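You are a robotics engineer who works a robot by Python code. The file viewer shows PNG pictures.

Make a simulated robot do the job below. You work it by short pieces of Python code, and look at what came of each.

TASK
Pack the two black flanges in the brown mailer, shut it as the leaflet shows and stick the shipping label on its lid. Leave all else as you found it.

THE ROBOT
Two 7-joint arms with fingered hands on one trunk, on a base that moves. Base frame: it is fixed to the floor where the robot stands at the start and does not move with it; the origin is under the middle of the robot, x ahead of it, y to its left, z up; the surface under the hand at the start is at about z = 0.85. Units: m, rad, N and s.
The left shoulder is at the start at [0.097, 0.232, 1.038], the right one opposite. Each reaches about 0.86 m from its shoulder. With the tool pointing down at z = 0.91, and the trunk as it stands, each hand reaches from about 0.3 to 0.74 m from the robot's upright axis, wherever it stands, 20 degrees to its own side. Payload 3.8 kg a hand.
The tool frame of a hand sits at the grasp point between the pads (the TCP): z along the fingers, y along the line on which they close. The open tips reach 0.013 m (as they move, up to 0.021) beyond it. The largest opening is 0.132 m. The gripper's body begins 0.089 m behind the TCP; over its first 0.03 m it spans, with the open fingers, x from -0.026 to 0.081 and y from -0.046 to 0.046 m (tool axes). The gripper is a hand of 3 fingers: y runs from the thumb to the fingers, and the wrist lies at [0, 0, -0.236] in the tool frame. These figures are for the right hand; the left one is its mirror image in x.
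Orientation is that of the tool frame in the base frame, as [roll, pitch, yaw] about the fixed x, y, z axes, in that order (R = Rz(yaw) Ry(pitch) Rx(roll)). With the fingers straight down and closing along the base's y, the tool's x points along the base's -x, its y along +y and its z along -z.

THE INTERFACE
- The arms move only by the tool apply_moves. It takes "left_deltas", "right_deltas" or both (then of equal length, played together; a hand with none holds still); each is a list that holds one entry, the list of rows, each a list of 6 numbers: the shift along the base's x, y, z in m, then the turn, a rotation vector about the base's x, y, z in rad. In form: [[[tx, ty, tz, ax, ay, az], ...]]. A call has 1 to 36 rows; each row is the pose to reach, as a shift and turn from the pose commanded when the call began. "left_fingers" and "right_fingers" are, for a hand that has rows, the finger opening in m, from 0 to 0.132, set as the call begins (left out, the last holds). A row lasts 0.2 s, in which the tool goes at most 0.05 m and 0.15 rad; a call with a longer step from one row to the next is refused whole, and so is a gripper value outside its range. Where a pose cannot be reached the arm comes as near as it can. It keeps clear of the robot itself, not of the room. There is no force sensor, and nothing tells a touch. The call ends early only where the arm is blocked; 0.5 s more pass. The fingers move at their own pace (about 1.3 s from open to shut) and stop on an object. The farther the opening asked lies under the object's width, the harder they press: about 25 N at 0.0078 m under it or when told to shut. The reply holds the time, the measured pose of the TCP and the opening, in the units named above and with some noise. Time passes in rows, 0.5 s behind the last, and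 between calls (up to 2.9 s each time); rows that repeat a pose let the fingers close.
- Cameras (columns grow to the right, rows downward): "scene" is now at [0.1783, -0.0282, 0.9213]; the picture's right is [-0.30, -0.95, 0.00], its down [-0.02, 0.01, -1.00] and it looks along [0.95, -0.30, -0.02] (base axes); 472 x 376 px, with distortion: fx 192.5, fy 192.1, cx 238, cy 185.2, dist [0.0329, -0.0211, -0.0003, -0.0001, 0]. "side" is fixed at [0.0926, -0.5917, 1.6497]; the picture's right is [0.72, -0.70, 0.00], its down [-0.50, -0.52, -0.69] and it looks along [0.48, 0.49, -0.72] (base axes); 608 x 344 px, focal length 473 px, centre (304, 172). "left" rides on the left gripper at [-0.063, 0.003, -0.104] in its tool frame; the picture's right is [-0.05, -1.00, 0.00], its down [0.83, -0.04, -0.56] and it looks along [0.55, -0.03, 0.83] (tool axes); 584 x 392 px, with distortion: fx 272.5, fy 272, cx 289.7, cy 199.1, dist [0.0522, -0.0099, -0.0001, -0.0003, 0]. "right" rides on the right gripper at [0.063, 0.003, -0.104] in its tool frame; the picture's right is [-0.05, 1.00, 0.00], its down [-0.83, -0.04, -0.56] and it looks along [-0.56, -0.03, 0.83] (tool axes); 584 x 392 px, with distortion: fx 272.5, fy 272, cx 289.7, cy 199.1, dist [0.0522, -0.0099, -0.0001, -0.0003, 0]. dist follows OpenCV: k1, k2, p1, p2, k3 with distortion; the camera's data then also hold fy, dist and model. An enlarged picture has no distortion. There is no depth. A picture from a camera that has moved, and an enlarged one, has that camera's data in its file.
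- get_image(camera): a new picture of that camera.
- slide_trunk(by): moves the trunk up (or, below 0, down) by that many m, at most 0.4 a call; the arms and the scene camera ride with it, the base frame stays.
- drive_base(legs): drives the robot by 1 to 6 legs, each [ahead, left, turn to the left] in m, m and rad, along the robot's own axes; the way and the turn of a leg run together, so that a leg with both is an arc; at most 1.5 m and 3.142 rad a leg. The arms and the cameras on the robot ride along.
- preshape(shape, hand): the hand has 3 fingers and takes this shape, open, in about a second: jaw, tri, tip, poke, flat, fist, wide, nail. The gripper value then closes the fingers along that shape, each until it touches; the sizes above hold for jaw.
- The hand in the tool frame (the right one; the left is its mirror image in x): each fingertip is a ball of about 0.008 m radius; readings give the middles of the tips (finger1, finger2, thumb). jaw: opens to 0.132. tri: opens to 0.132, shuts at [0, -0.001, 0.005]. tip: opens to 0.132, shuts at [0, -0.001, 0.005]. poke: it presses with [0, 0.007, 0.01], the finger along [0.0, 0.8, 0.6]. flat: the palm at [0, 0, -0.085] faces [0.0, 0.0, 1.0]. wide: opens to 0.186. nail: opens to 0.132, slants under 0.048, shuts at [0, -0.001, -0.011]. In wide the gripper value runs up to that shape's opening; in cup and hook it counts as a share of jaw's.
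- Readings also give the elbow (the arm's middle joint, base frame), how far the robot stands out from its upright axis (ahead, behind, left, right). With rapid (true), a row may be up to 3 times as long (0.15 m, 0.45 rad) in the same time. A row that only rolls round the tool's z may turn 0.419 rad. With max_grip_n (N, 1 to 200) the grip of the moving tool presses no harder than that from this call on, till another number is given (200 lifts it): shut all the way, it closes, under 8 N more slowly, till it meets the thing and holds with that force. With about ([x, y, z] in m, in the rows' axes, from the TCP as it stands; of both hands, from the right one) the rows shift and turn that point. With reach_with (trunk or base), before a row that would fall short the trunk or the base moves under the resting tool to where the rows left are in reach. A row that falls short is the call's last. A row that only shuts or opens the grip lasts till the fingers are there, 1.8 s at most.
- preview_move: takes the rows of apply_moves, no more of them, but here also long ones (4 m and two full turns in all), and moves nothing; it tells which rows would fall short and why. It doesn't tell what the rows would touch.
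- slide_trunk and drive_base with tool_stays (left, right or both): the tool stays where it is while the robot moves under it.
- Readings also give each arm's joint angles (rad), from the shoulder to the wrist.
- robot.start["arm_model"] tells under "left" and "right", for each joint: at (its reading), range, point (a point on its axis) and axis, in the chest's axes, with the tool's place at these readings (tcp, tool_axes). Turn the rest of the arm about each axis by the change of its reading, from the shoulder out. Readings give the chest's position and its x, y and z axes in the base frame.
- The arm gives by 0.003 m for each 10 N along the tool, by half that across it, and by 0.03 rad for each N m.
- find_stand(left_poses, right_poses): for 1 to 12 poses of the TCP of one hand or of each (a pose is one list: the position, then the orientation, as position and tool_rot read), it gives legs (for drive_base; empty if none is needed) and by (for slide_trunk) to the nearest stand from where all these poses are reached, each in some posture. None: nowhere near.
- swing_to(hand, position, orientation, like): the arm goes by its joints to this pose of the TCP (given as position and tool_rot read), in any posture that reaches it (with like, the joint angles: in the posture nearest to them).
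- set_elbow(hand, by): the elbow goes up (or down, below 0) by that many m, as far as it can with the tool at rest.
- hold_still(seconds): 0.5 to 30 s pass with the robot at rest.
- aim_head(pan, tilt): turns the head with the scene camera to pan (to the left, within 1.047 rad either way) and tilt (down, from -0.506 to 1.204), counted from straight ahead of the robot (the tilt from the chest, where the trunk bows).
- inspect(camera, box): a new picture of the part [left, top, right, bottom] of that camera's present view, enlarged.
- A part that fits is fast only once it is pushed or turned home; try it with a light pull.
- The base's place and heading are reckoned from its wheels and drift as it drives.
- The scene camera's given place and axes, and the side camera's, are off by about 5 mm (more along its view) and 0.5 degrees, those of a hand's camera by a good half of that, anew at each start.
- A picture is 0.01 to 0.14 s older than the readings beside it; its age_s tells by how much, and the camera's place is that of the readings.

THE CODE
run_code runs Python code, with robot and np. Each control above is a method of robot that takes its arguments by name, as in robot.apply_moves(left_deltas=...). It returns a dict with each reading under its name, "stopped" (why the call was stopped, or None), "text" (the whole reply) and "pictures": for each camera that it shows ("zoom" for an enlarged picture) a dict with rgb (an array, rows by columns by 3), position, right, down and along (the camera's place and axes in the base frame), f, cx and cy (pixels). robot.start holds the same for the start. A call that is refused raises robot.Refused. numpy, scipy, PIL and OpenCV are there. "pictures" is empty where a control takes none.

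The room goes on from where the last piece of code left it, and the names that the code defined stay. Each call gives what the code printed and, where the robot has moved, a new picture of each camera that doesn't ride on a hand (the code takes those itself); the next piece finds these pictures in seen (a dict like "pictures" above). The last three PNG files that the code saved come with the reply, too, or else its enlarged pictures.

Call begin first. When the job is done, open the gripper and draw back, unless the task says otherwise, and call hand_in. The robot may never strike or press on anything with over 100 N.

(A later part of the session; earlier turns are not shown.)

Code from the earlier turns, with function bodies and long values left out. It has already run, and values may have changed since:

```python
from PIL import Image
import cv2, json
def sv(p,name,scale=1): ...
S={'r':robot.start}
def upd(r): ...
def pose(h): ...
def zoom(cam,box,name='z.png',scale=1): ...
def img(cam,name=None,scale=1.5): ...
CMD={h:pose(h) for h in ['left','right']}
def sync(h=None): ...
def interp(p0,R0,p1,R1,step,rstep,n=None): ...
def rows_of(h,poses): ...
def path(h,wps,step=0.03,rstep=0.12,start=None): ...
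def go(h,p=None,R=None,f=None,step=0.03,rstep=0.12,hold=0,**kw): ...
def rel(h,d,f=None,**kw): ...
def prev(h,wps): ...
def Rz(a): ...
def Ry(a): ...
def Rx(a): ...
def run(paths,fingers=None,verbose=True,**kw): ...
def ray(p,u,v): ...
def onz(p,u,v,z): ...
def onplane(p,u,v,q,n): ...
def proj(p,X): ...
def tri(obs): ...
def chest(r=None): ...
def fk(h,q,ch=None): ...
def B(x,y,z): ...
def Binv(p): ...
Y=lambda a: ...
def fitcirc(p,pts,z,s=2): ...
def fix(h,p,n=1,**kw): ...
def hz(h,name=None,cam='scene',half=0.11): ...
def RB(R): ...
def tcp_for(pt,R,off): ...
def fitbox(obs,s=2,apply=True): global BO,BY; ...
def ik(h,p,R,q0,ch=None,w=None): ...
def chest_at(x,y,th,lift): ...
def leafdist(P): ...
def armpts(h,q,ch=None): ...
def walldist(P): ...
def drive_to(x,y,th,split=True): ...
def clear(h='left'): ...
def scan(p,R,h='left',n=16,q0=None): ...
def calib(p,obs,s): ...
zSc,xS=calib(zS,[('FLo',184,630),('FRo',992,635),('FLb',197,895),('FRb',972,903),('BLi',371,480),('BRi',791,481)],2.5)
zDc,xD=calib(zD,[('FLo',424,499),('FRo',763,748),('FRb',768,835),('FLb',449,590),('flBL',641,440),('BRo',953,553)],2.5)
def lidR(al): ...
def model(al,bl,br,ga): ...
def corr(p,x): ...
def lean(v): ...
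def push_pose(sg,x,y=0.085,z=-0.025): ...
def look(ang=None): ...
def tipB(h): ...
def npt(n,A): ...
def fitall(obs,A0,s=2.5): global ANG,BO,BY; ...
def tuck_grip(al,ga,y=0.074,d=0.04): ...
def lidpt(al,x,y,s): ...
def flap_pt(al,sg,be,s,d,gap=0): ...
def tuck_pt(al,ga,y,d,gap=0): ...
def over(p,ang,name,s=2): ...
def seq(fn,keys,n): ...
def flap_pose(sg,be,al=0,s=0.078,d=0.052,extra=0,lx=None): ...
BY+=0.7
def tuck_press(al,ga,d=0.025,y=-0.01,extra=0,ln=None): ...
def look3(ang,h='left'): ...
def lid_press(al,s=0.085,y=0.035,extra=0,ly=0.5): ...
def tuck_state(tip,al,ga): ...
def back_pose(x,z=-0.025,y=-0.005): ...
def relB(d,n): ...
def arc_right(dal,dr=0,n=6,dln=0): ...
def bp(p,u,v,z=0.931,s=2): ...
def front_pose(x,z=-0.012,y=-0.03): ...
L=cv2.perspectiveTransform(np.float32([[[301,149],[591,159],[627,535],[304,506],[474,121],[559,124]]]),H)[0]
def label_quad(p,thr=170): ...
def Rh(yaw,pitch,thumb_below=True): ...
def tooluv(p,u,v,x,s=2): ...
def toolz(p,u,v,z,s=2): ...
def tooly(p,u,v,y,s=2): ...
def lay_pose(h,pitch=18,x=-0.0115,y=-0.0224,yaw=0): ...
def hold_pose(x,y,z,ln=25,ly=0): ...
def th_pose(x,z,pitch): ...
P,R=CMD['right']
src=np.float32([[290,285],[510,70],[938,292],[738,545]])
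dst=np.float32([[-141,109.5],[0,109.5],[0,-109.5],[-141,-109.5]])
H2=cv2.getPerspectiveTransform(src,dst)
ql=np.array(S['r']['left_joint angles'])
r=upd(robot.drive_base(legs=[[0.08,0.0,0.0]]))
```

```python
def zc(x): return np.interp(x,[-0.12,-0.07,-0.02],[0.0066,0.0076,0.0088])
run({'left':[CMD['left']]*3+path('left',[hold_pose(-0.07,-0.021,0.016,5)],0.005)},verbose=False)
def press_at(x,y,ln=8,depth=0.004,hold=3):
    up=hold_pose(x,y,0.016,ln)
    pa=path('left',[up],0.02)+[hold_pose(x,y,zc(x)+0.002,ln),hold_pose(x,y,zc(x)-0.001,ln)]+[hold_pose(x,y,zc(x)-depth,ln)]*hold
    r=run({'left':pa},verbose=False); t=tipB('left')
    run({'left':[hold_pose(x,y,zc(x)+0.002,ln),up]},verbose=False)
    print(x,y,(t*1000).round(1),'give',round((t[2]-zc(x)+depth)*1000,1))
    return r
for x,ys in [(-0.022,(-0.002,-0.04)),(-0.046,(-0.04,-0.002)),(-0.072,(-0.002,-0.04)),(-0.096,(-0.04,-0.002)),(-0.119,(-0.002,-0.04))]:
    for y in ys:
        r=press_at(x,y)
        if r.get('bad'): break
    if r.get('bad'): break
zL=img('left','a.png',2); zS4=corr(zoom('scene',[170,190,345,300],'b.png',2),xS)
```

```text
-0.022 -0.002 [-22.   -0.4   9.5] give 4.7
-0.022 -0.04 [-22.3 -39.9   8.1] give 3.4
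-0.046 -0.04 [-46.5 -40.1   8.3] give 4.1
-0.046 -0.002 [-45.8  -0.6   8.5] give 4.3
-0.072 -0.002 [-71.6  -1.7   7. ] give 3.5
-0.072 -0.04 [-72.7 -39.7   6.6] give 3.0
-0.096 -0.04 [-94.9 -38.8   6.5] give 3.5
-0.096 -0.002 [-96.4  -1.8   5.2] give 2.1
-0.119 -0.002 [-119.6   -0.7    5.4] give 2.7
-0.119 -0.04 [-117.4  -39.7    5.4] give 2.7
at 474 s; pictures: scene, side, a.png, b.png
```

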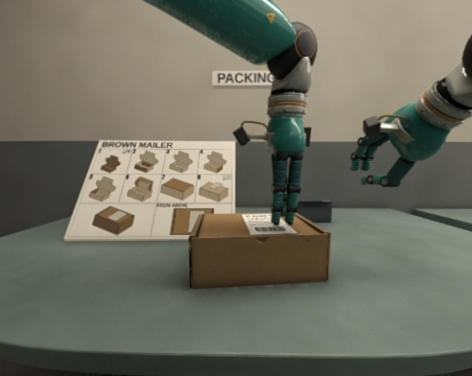

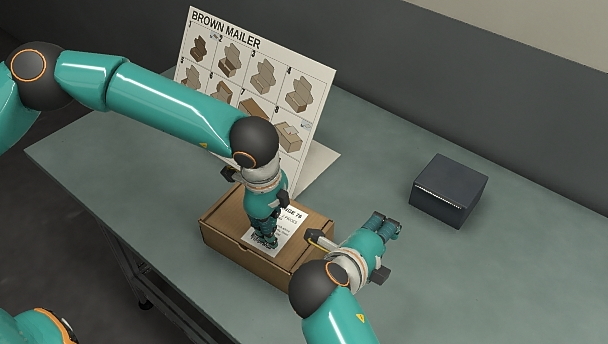

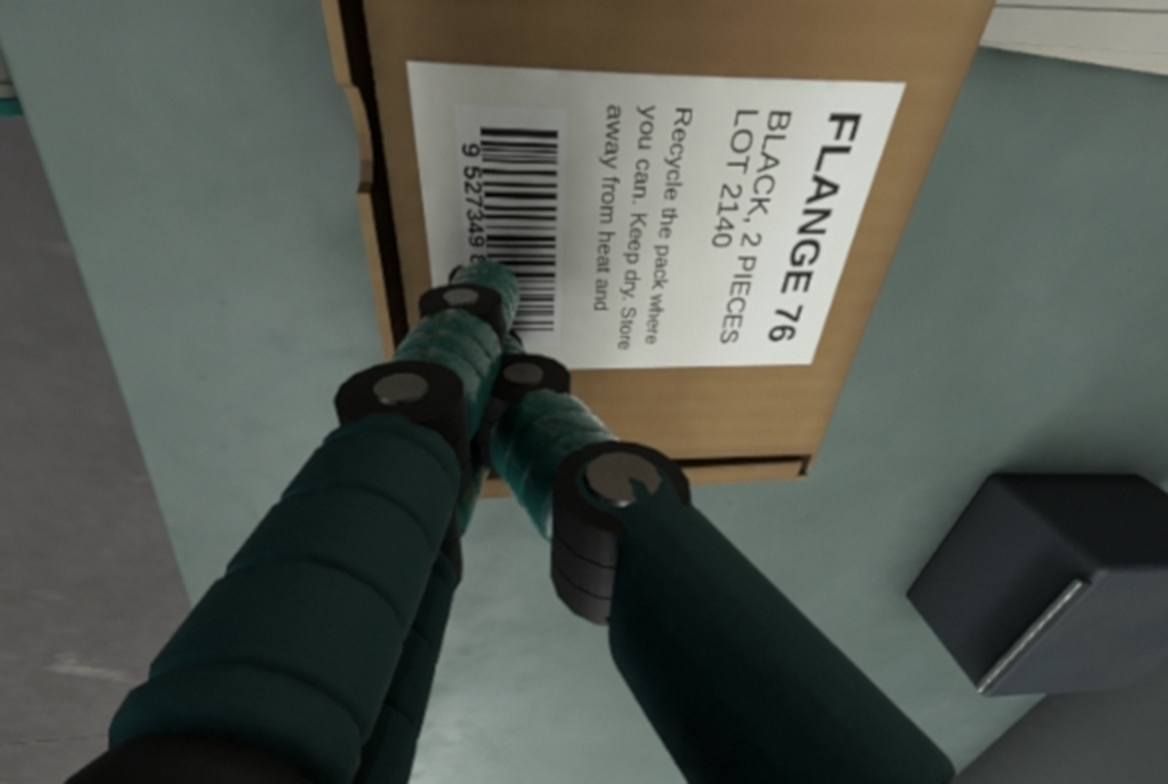

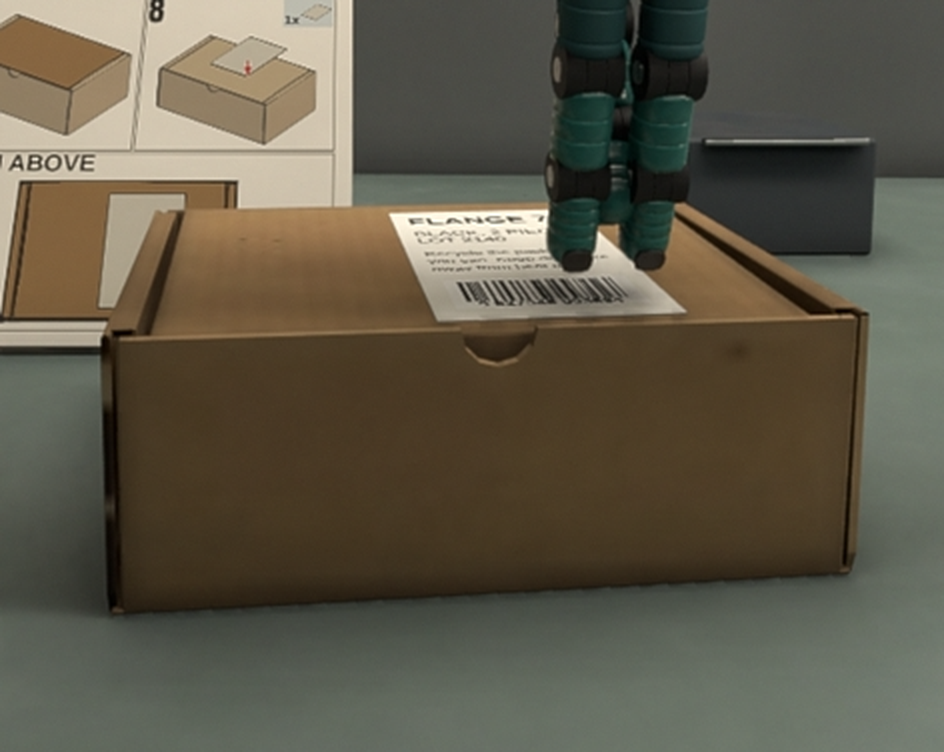

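```python
obs_pose=hold_pose(-0.075,0.02,0.035,8)
run({'left':path('left',[hold_pose(-0.119,-0.04,0.03,8),obs_pose],0.02)},verbose=False)
zA=img('left','a.png',2)
run({'left':path('left',[hold_pose(-0.07,-0.021,0.016,8),hold_pose(-0.07,-0.021,0.010,8)],0.012)+path('left',[hold_pose(-0.07,-0.021,0.0062,8),hold_pose(-0.07,-0.017,0.0062,8),hold_pose(-0.07,-0.015,0.0062,8)],0.001,start=hold_pose(-0.07,-0.021,0.010,8))})
print(tipB('left'))
run({'left':path('left',[hold_pose(-0.07,-0.015,0.02,8),obs_pose],0.008)},verbose=False)
zB=img('left','b.png',2)
zD5=corr(zoom('side',[180,160,350,305],'c.png',2),xD)
```

```text
left at [ 0.4399 -0.1463  0.9581] err mm [ 0.5 -1.   1.6] rot err [ 0.003 -0.002  0.001] open 0.0 q [2.232, 0.447, -1.789, 1.126, -1.183, 1.274, 1.168]
[-0.06964948 -0.01609093  0.00775231]
at 480 s; pictures: scene, side, a.png, b.png, c.png
```

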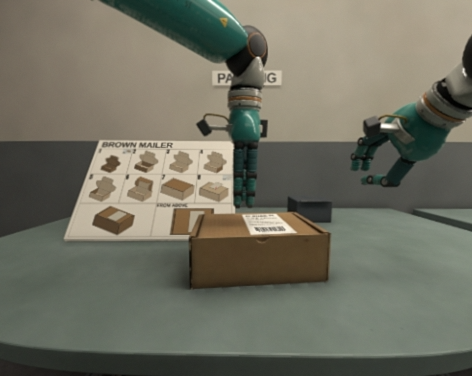

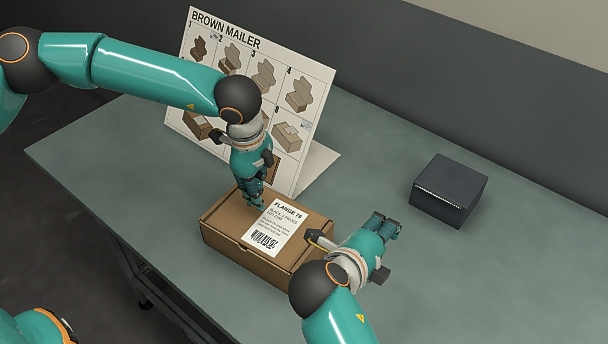

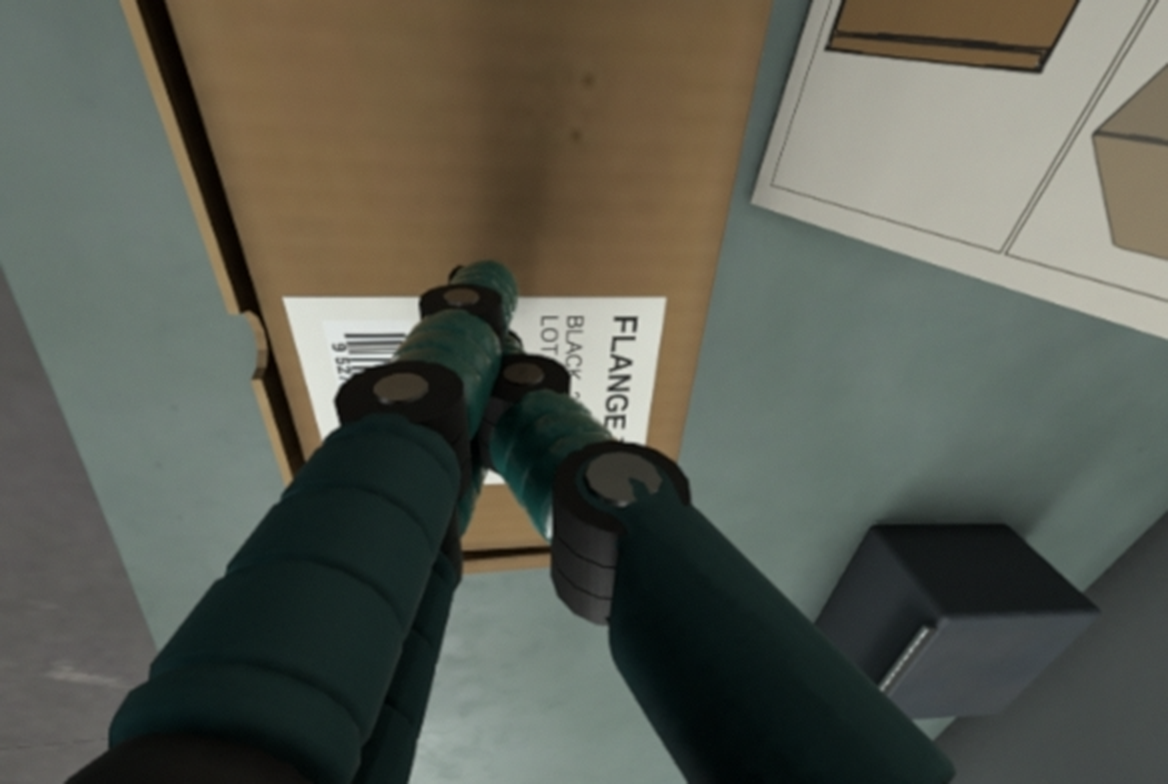

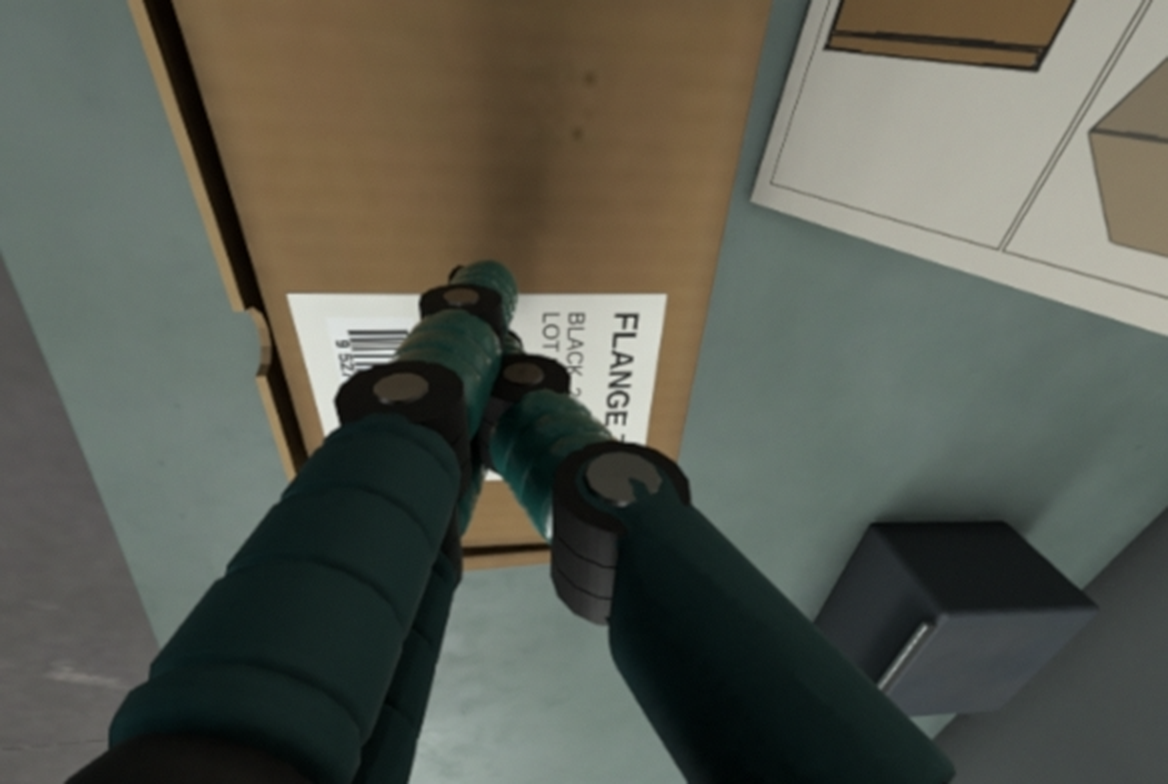

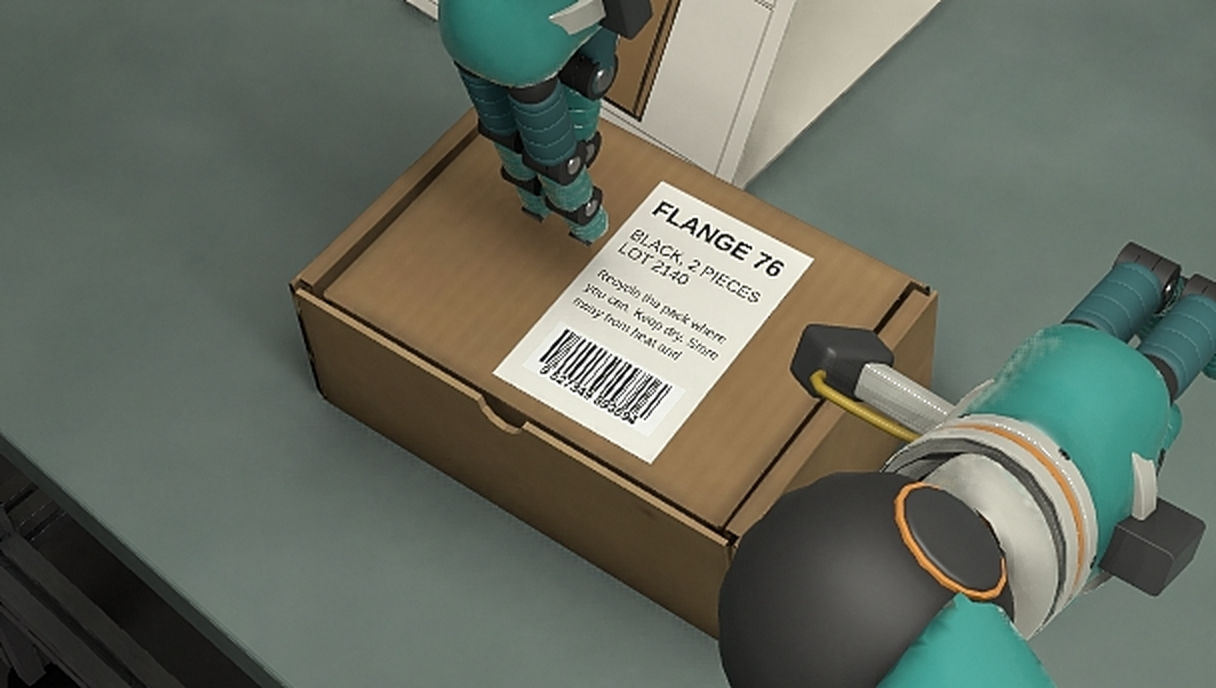

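```python
run({'left':path('left',[hold_pose(-0.085,0.04,0.11,5)],0.02)})
upd(robot.preshape(shape='jaw',hand='left')); go('left',f=0.132,hold=2)
P,R=CMD['right']; go('right',P+[-0.02,-0.08,0.04],f=0.10,max_grip_n=200)
zL=img('left','a.png',2)
zD5=corr(zoom('side',[180,160,350,305],'b.png',2),xD)
zS4=corr(zoom('scene',[170,190,345,300],'c.png',2),xS)
```

```text
left at [ 0.412  -0.0967  1.0593] err mm [-1.5 -1.9  0.2] rot err [-0.001 -0.001 -0.001] open 0.0 q [2.368, 0.642, -1.744, 1.223, -1.063, 1.442, 1.091]
left at [ 0.4122 -0.0969  1.0588] err mm [-1.3 -2.1 -0.3] rot err [ 0.    -0.    -0.001] open 0.1309 q [2.367, 0.641, -1.744, 1.222, -1.063, 1.442, 1.093]
right at [ 0.458  -0.435   1.0643] err mm [0.4 0.3 1.1] rot err [-0.002 -0.005 -0.001] open 0.0991 q [1.241, 1.789, -0.799, 2.206, 0.995, -0.827, 1.049]
at 485 s; pictures: scene, side, a.png, b.png, c.png
```

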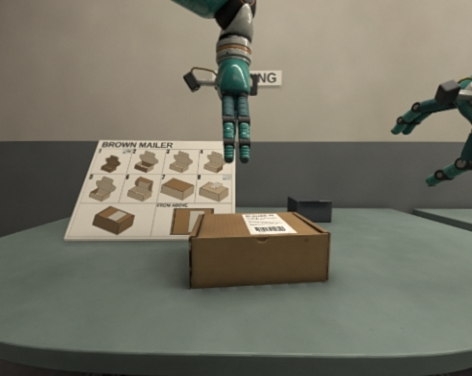

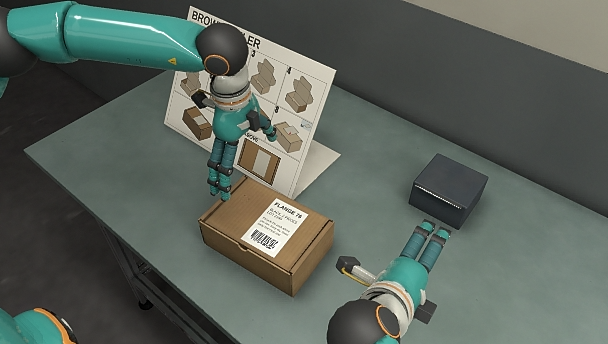

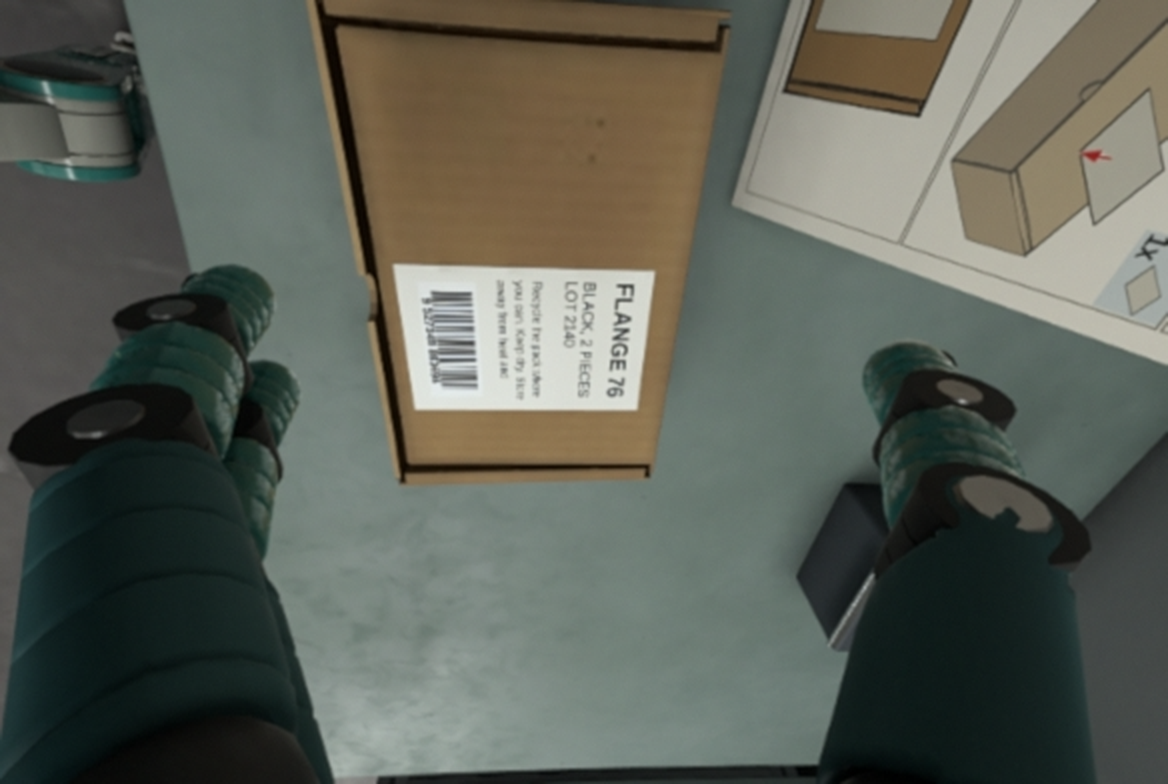

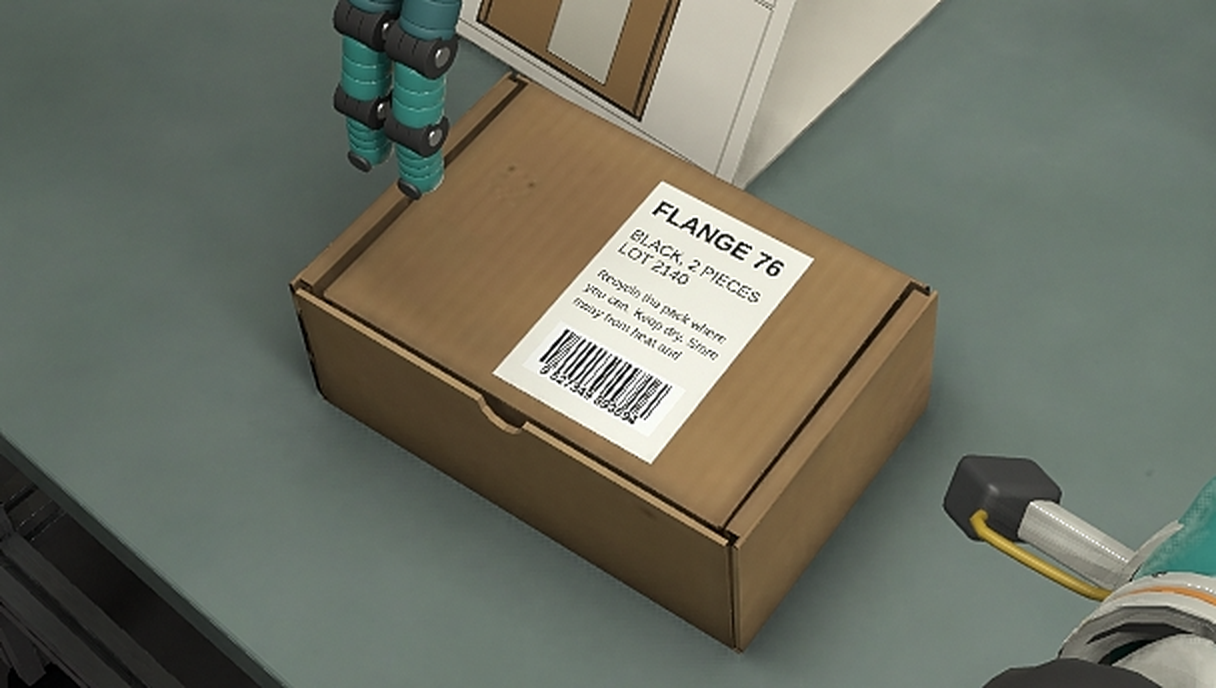

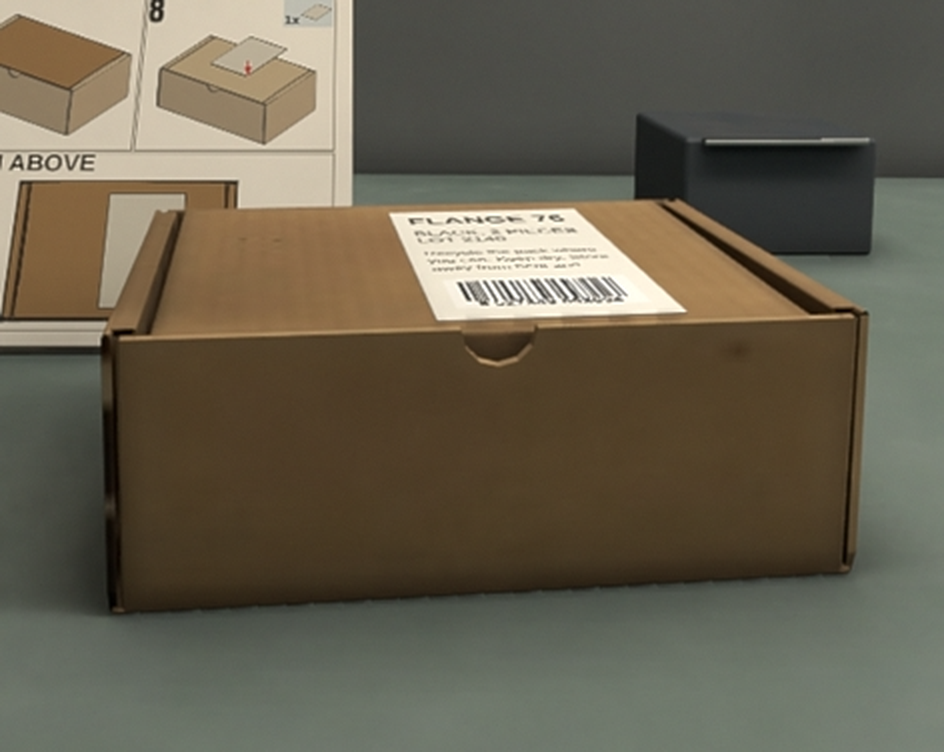

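```python
P,R=CMD['left']; go('left',P+[-0.04,0.10,0.03])
r=upd(robot.drive_base(legs=[[-0.18,0.0,0.0]])); sync(); print(r['robot x, y, heading'],r['stopped'])
upd(robot.hold_still(seconds=8))
p0=robot.start['pictures']['side']; pN=robot.get_image(camera='side')['pictures']['side']
im=np.vstack([np.asarray(p0['rgb']),np.asarray(pN['rgb'])]).astype(np.uint8)
Image.fromarray(cv2.resize(im,None,fx=1.8,fy=1.8,interpolation=cv2.INTER_CUBIC)).save('a.png')
zD6=zoom('side',[180,160,350,305],'b.png',2)
print(S['r']['left_position'],S['r']['right_position'],S['r']['left_opening'],S['r']['right_opening'])
```

```text
left at [0.3722 0.006  1.0898] err mm [-1.3  0.8  0.7] rot err [-0.001 -0.001 -0.001] open 0.1309 q [2.41, 0.972, -1.742, 1.51, -1.086, 1.477, 1.061]
[-0.3211, -0.1974, 0.118] None
[0.1923, -0.0167, 1.0901] [0.2776, -0.4558, 1.0633] 0.1309 0.0999
at 496 s; pictures: scene, side, a.png, b.png
```

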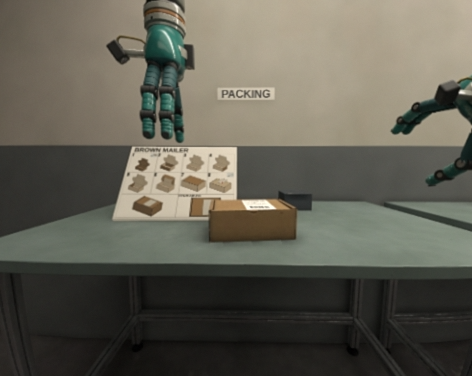

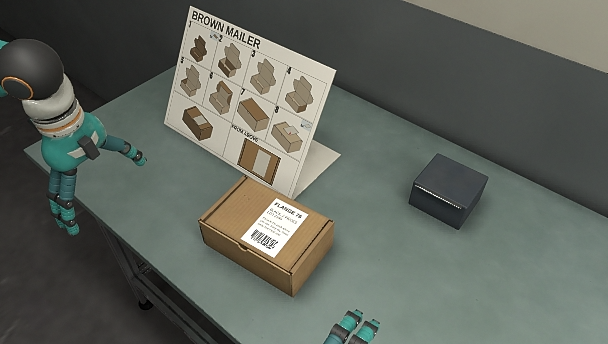

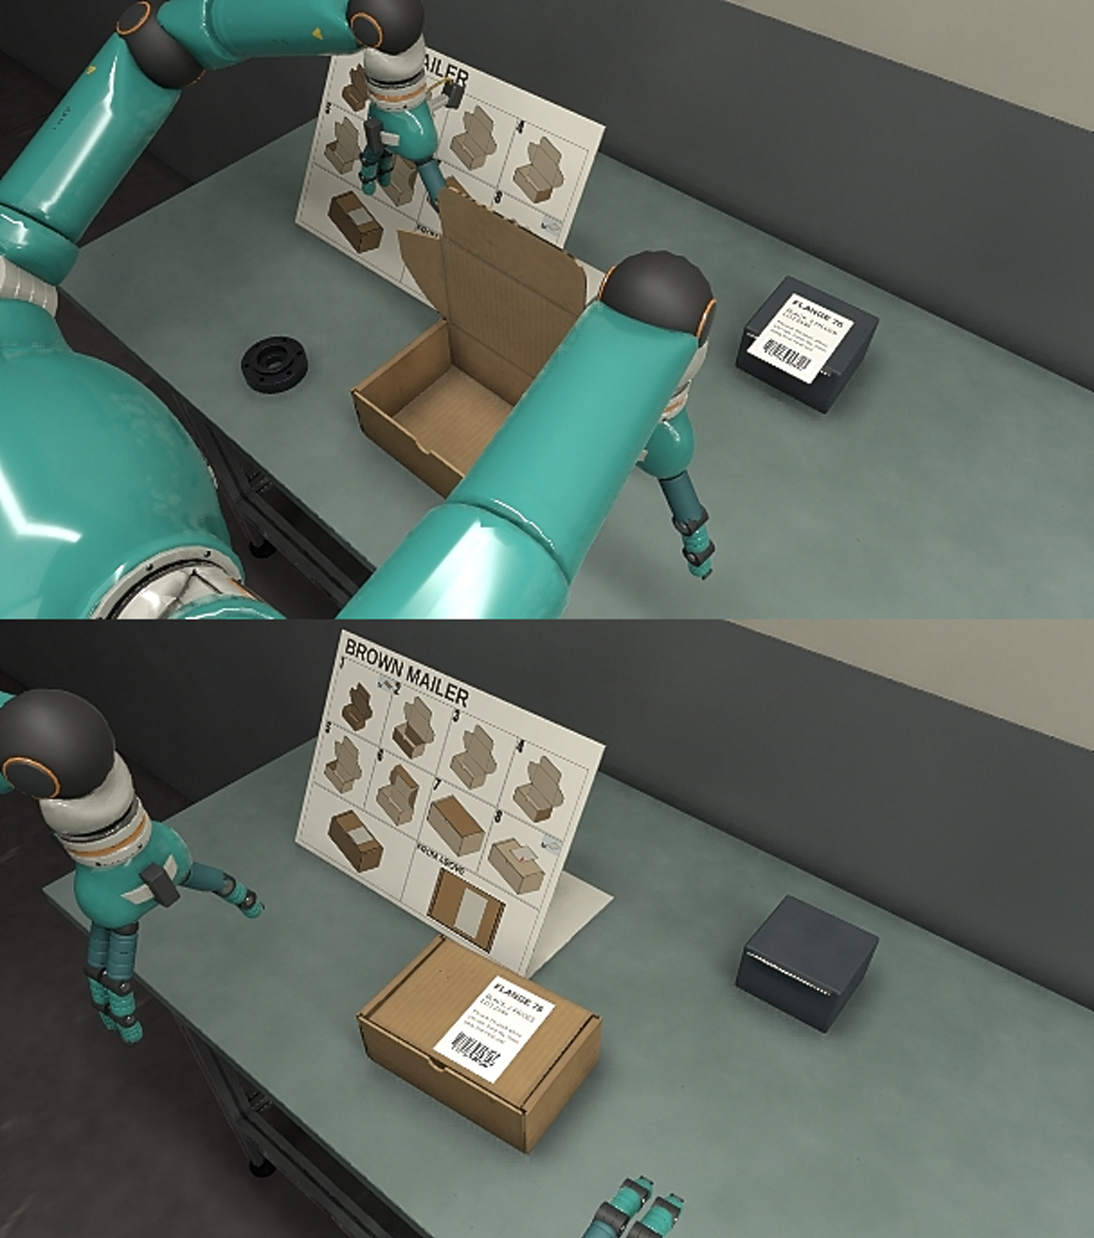

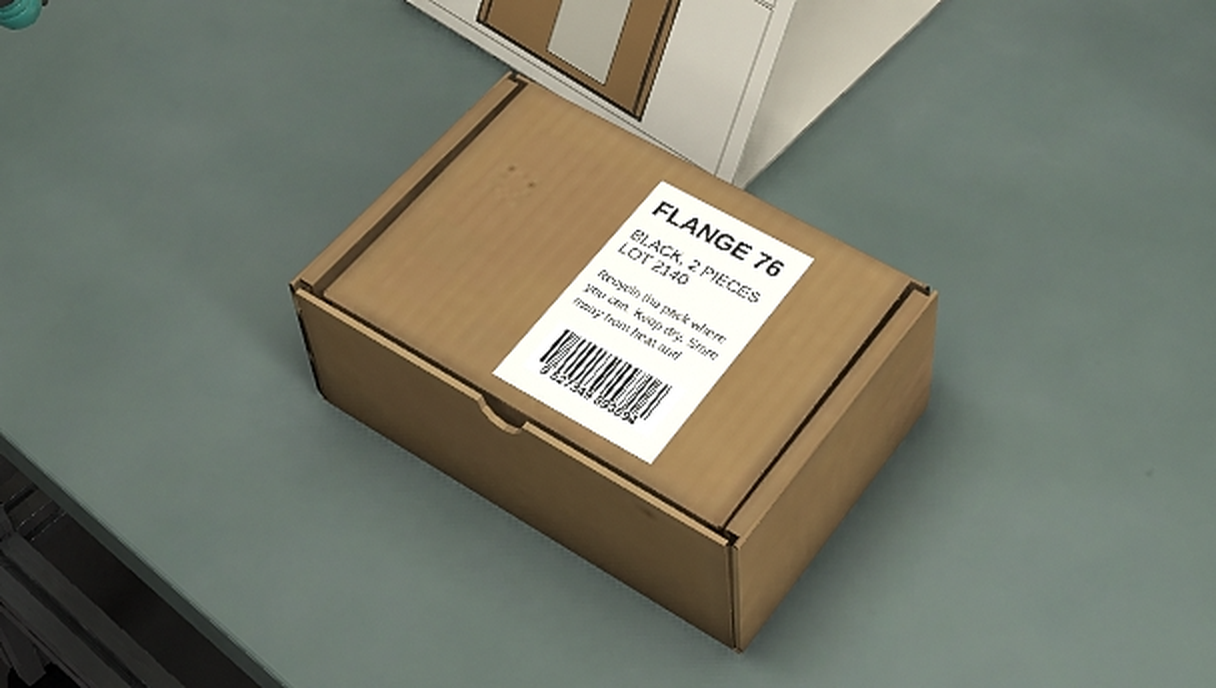

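Request:
hand_in()

```text
Handed in.
```

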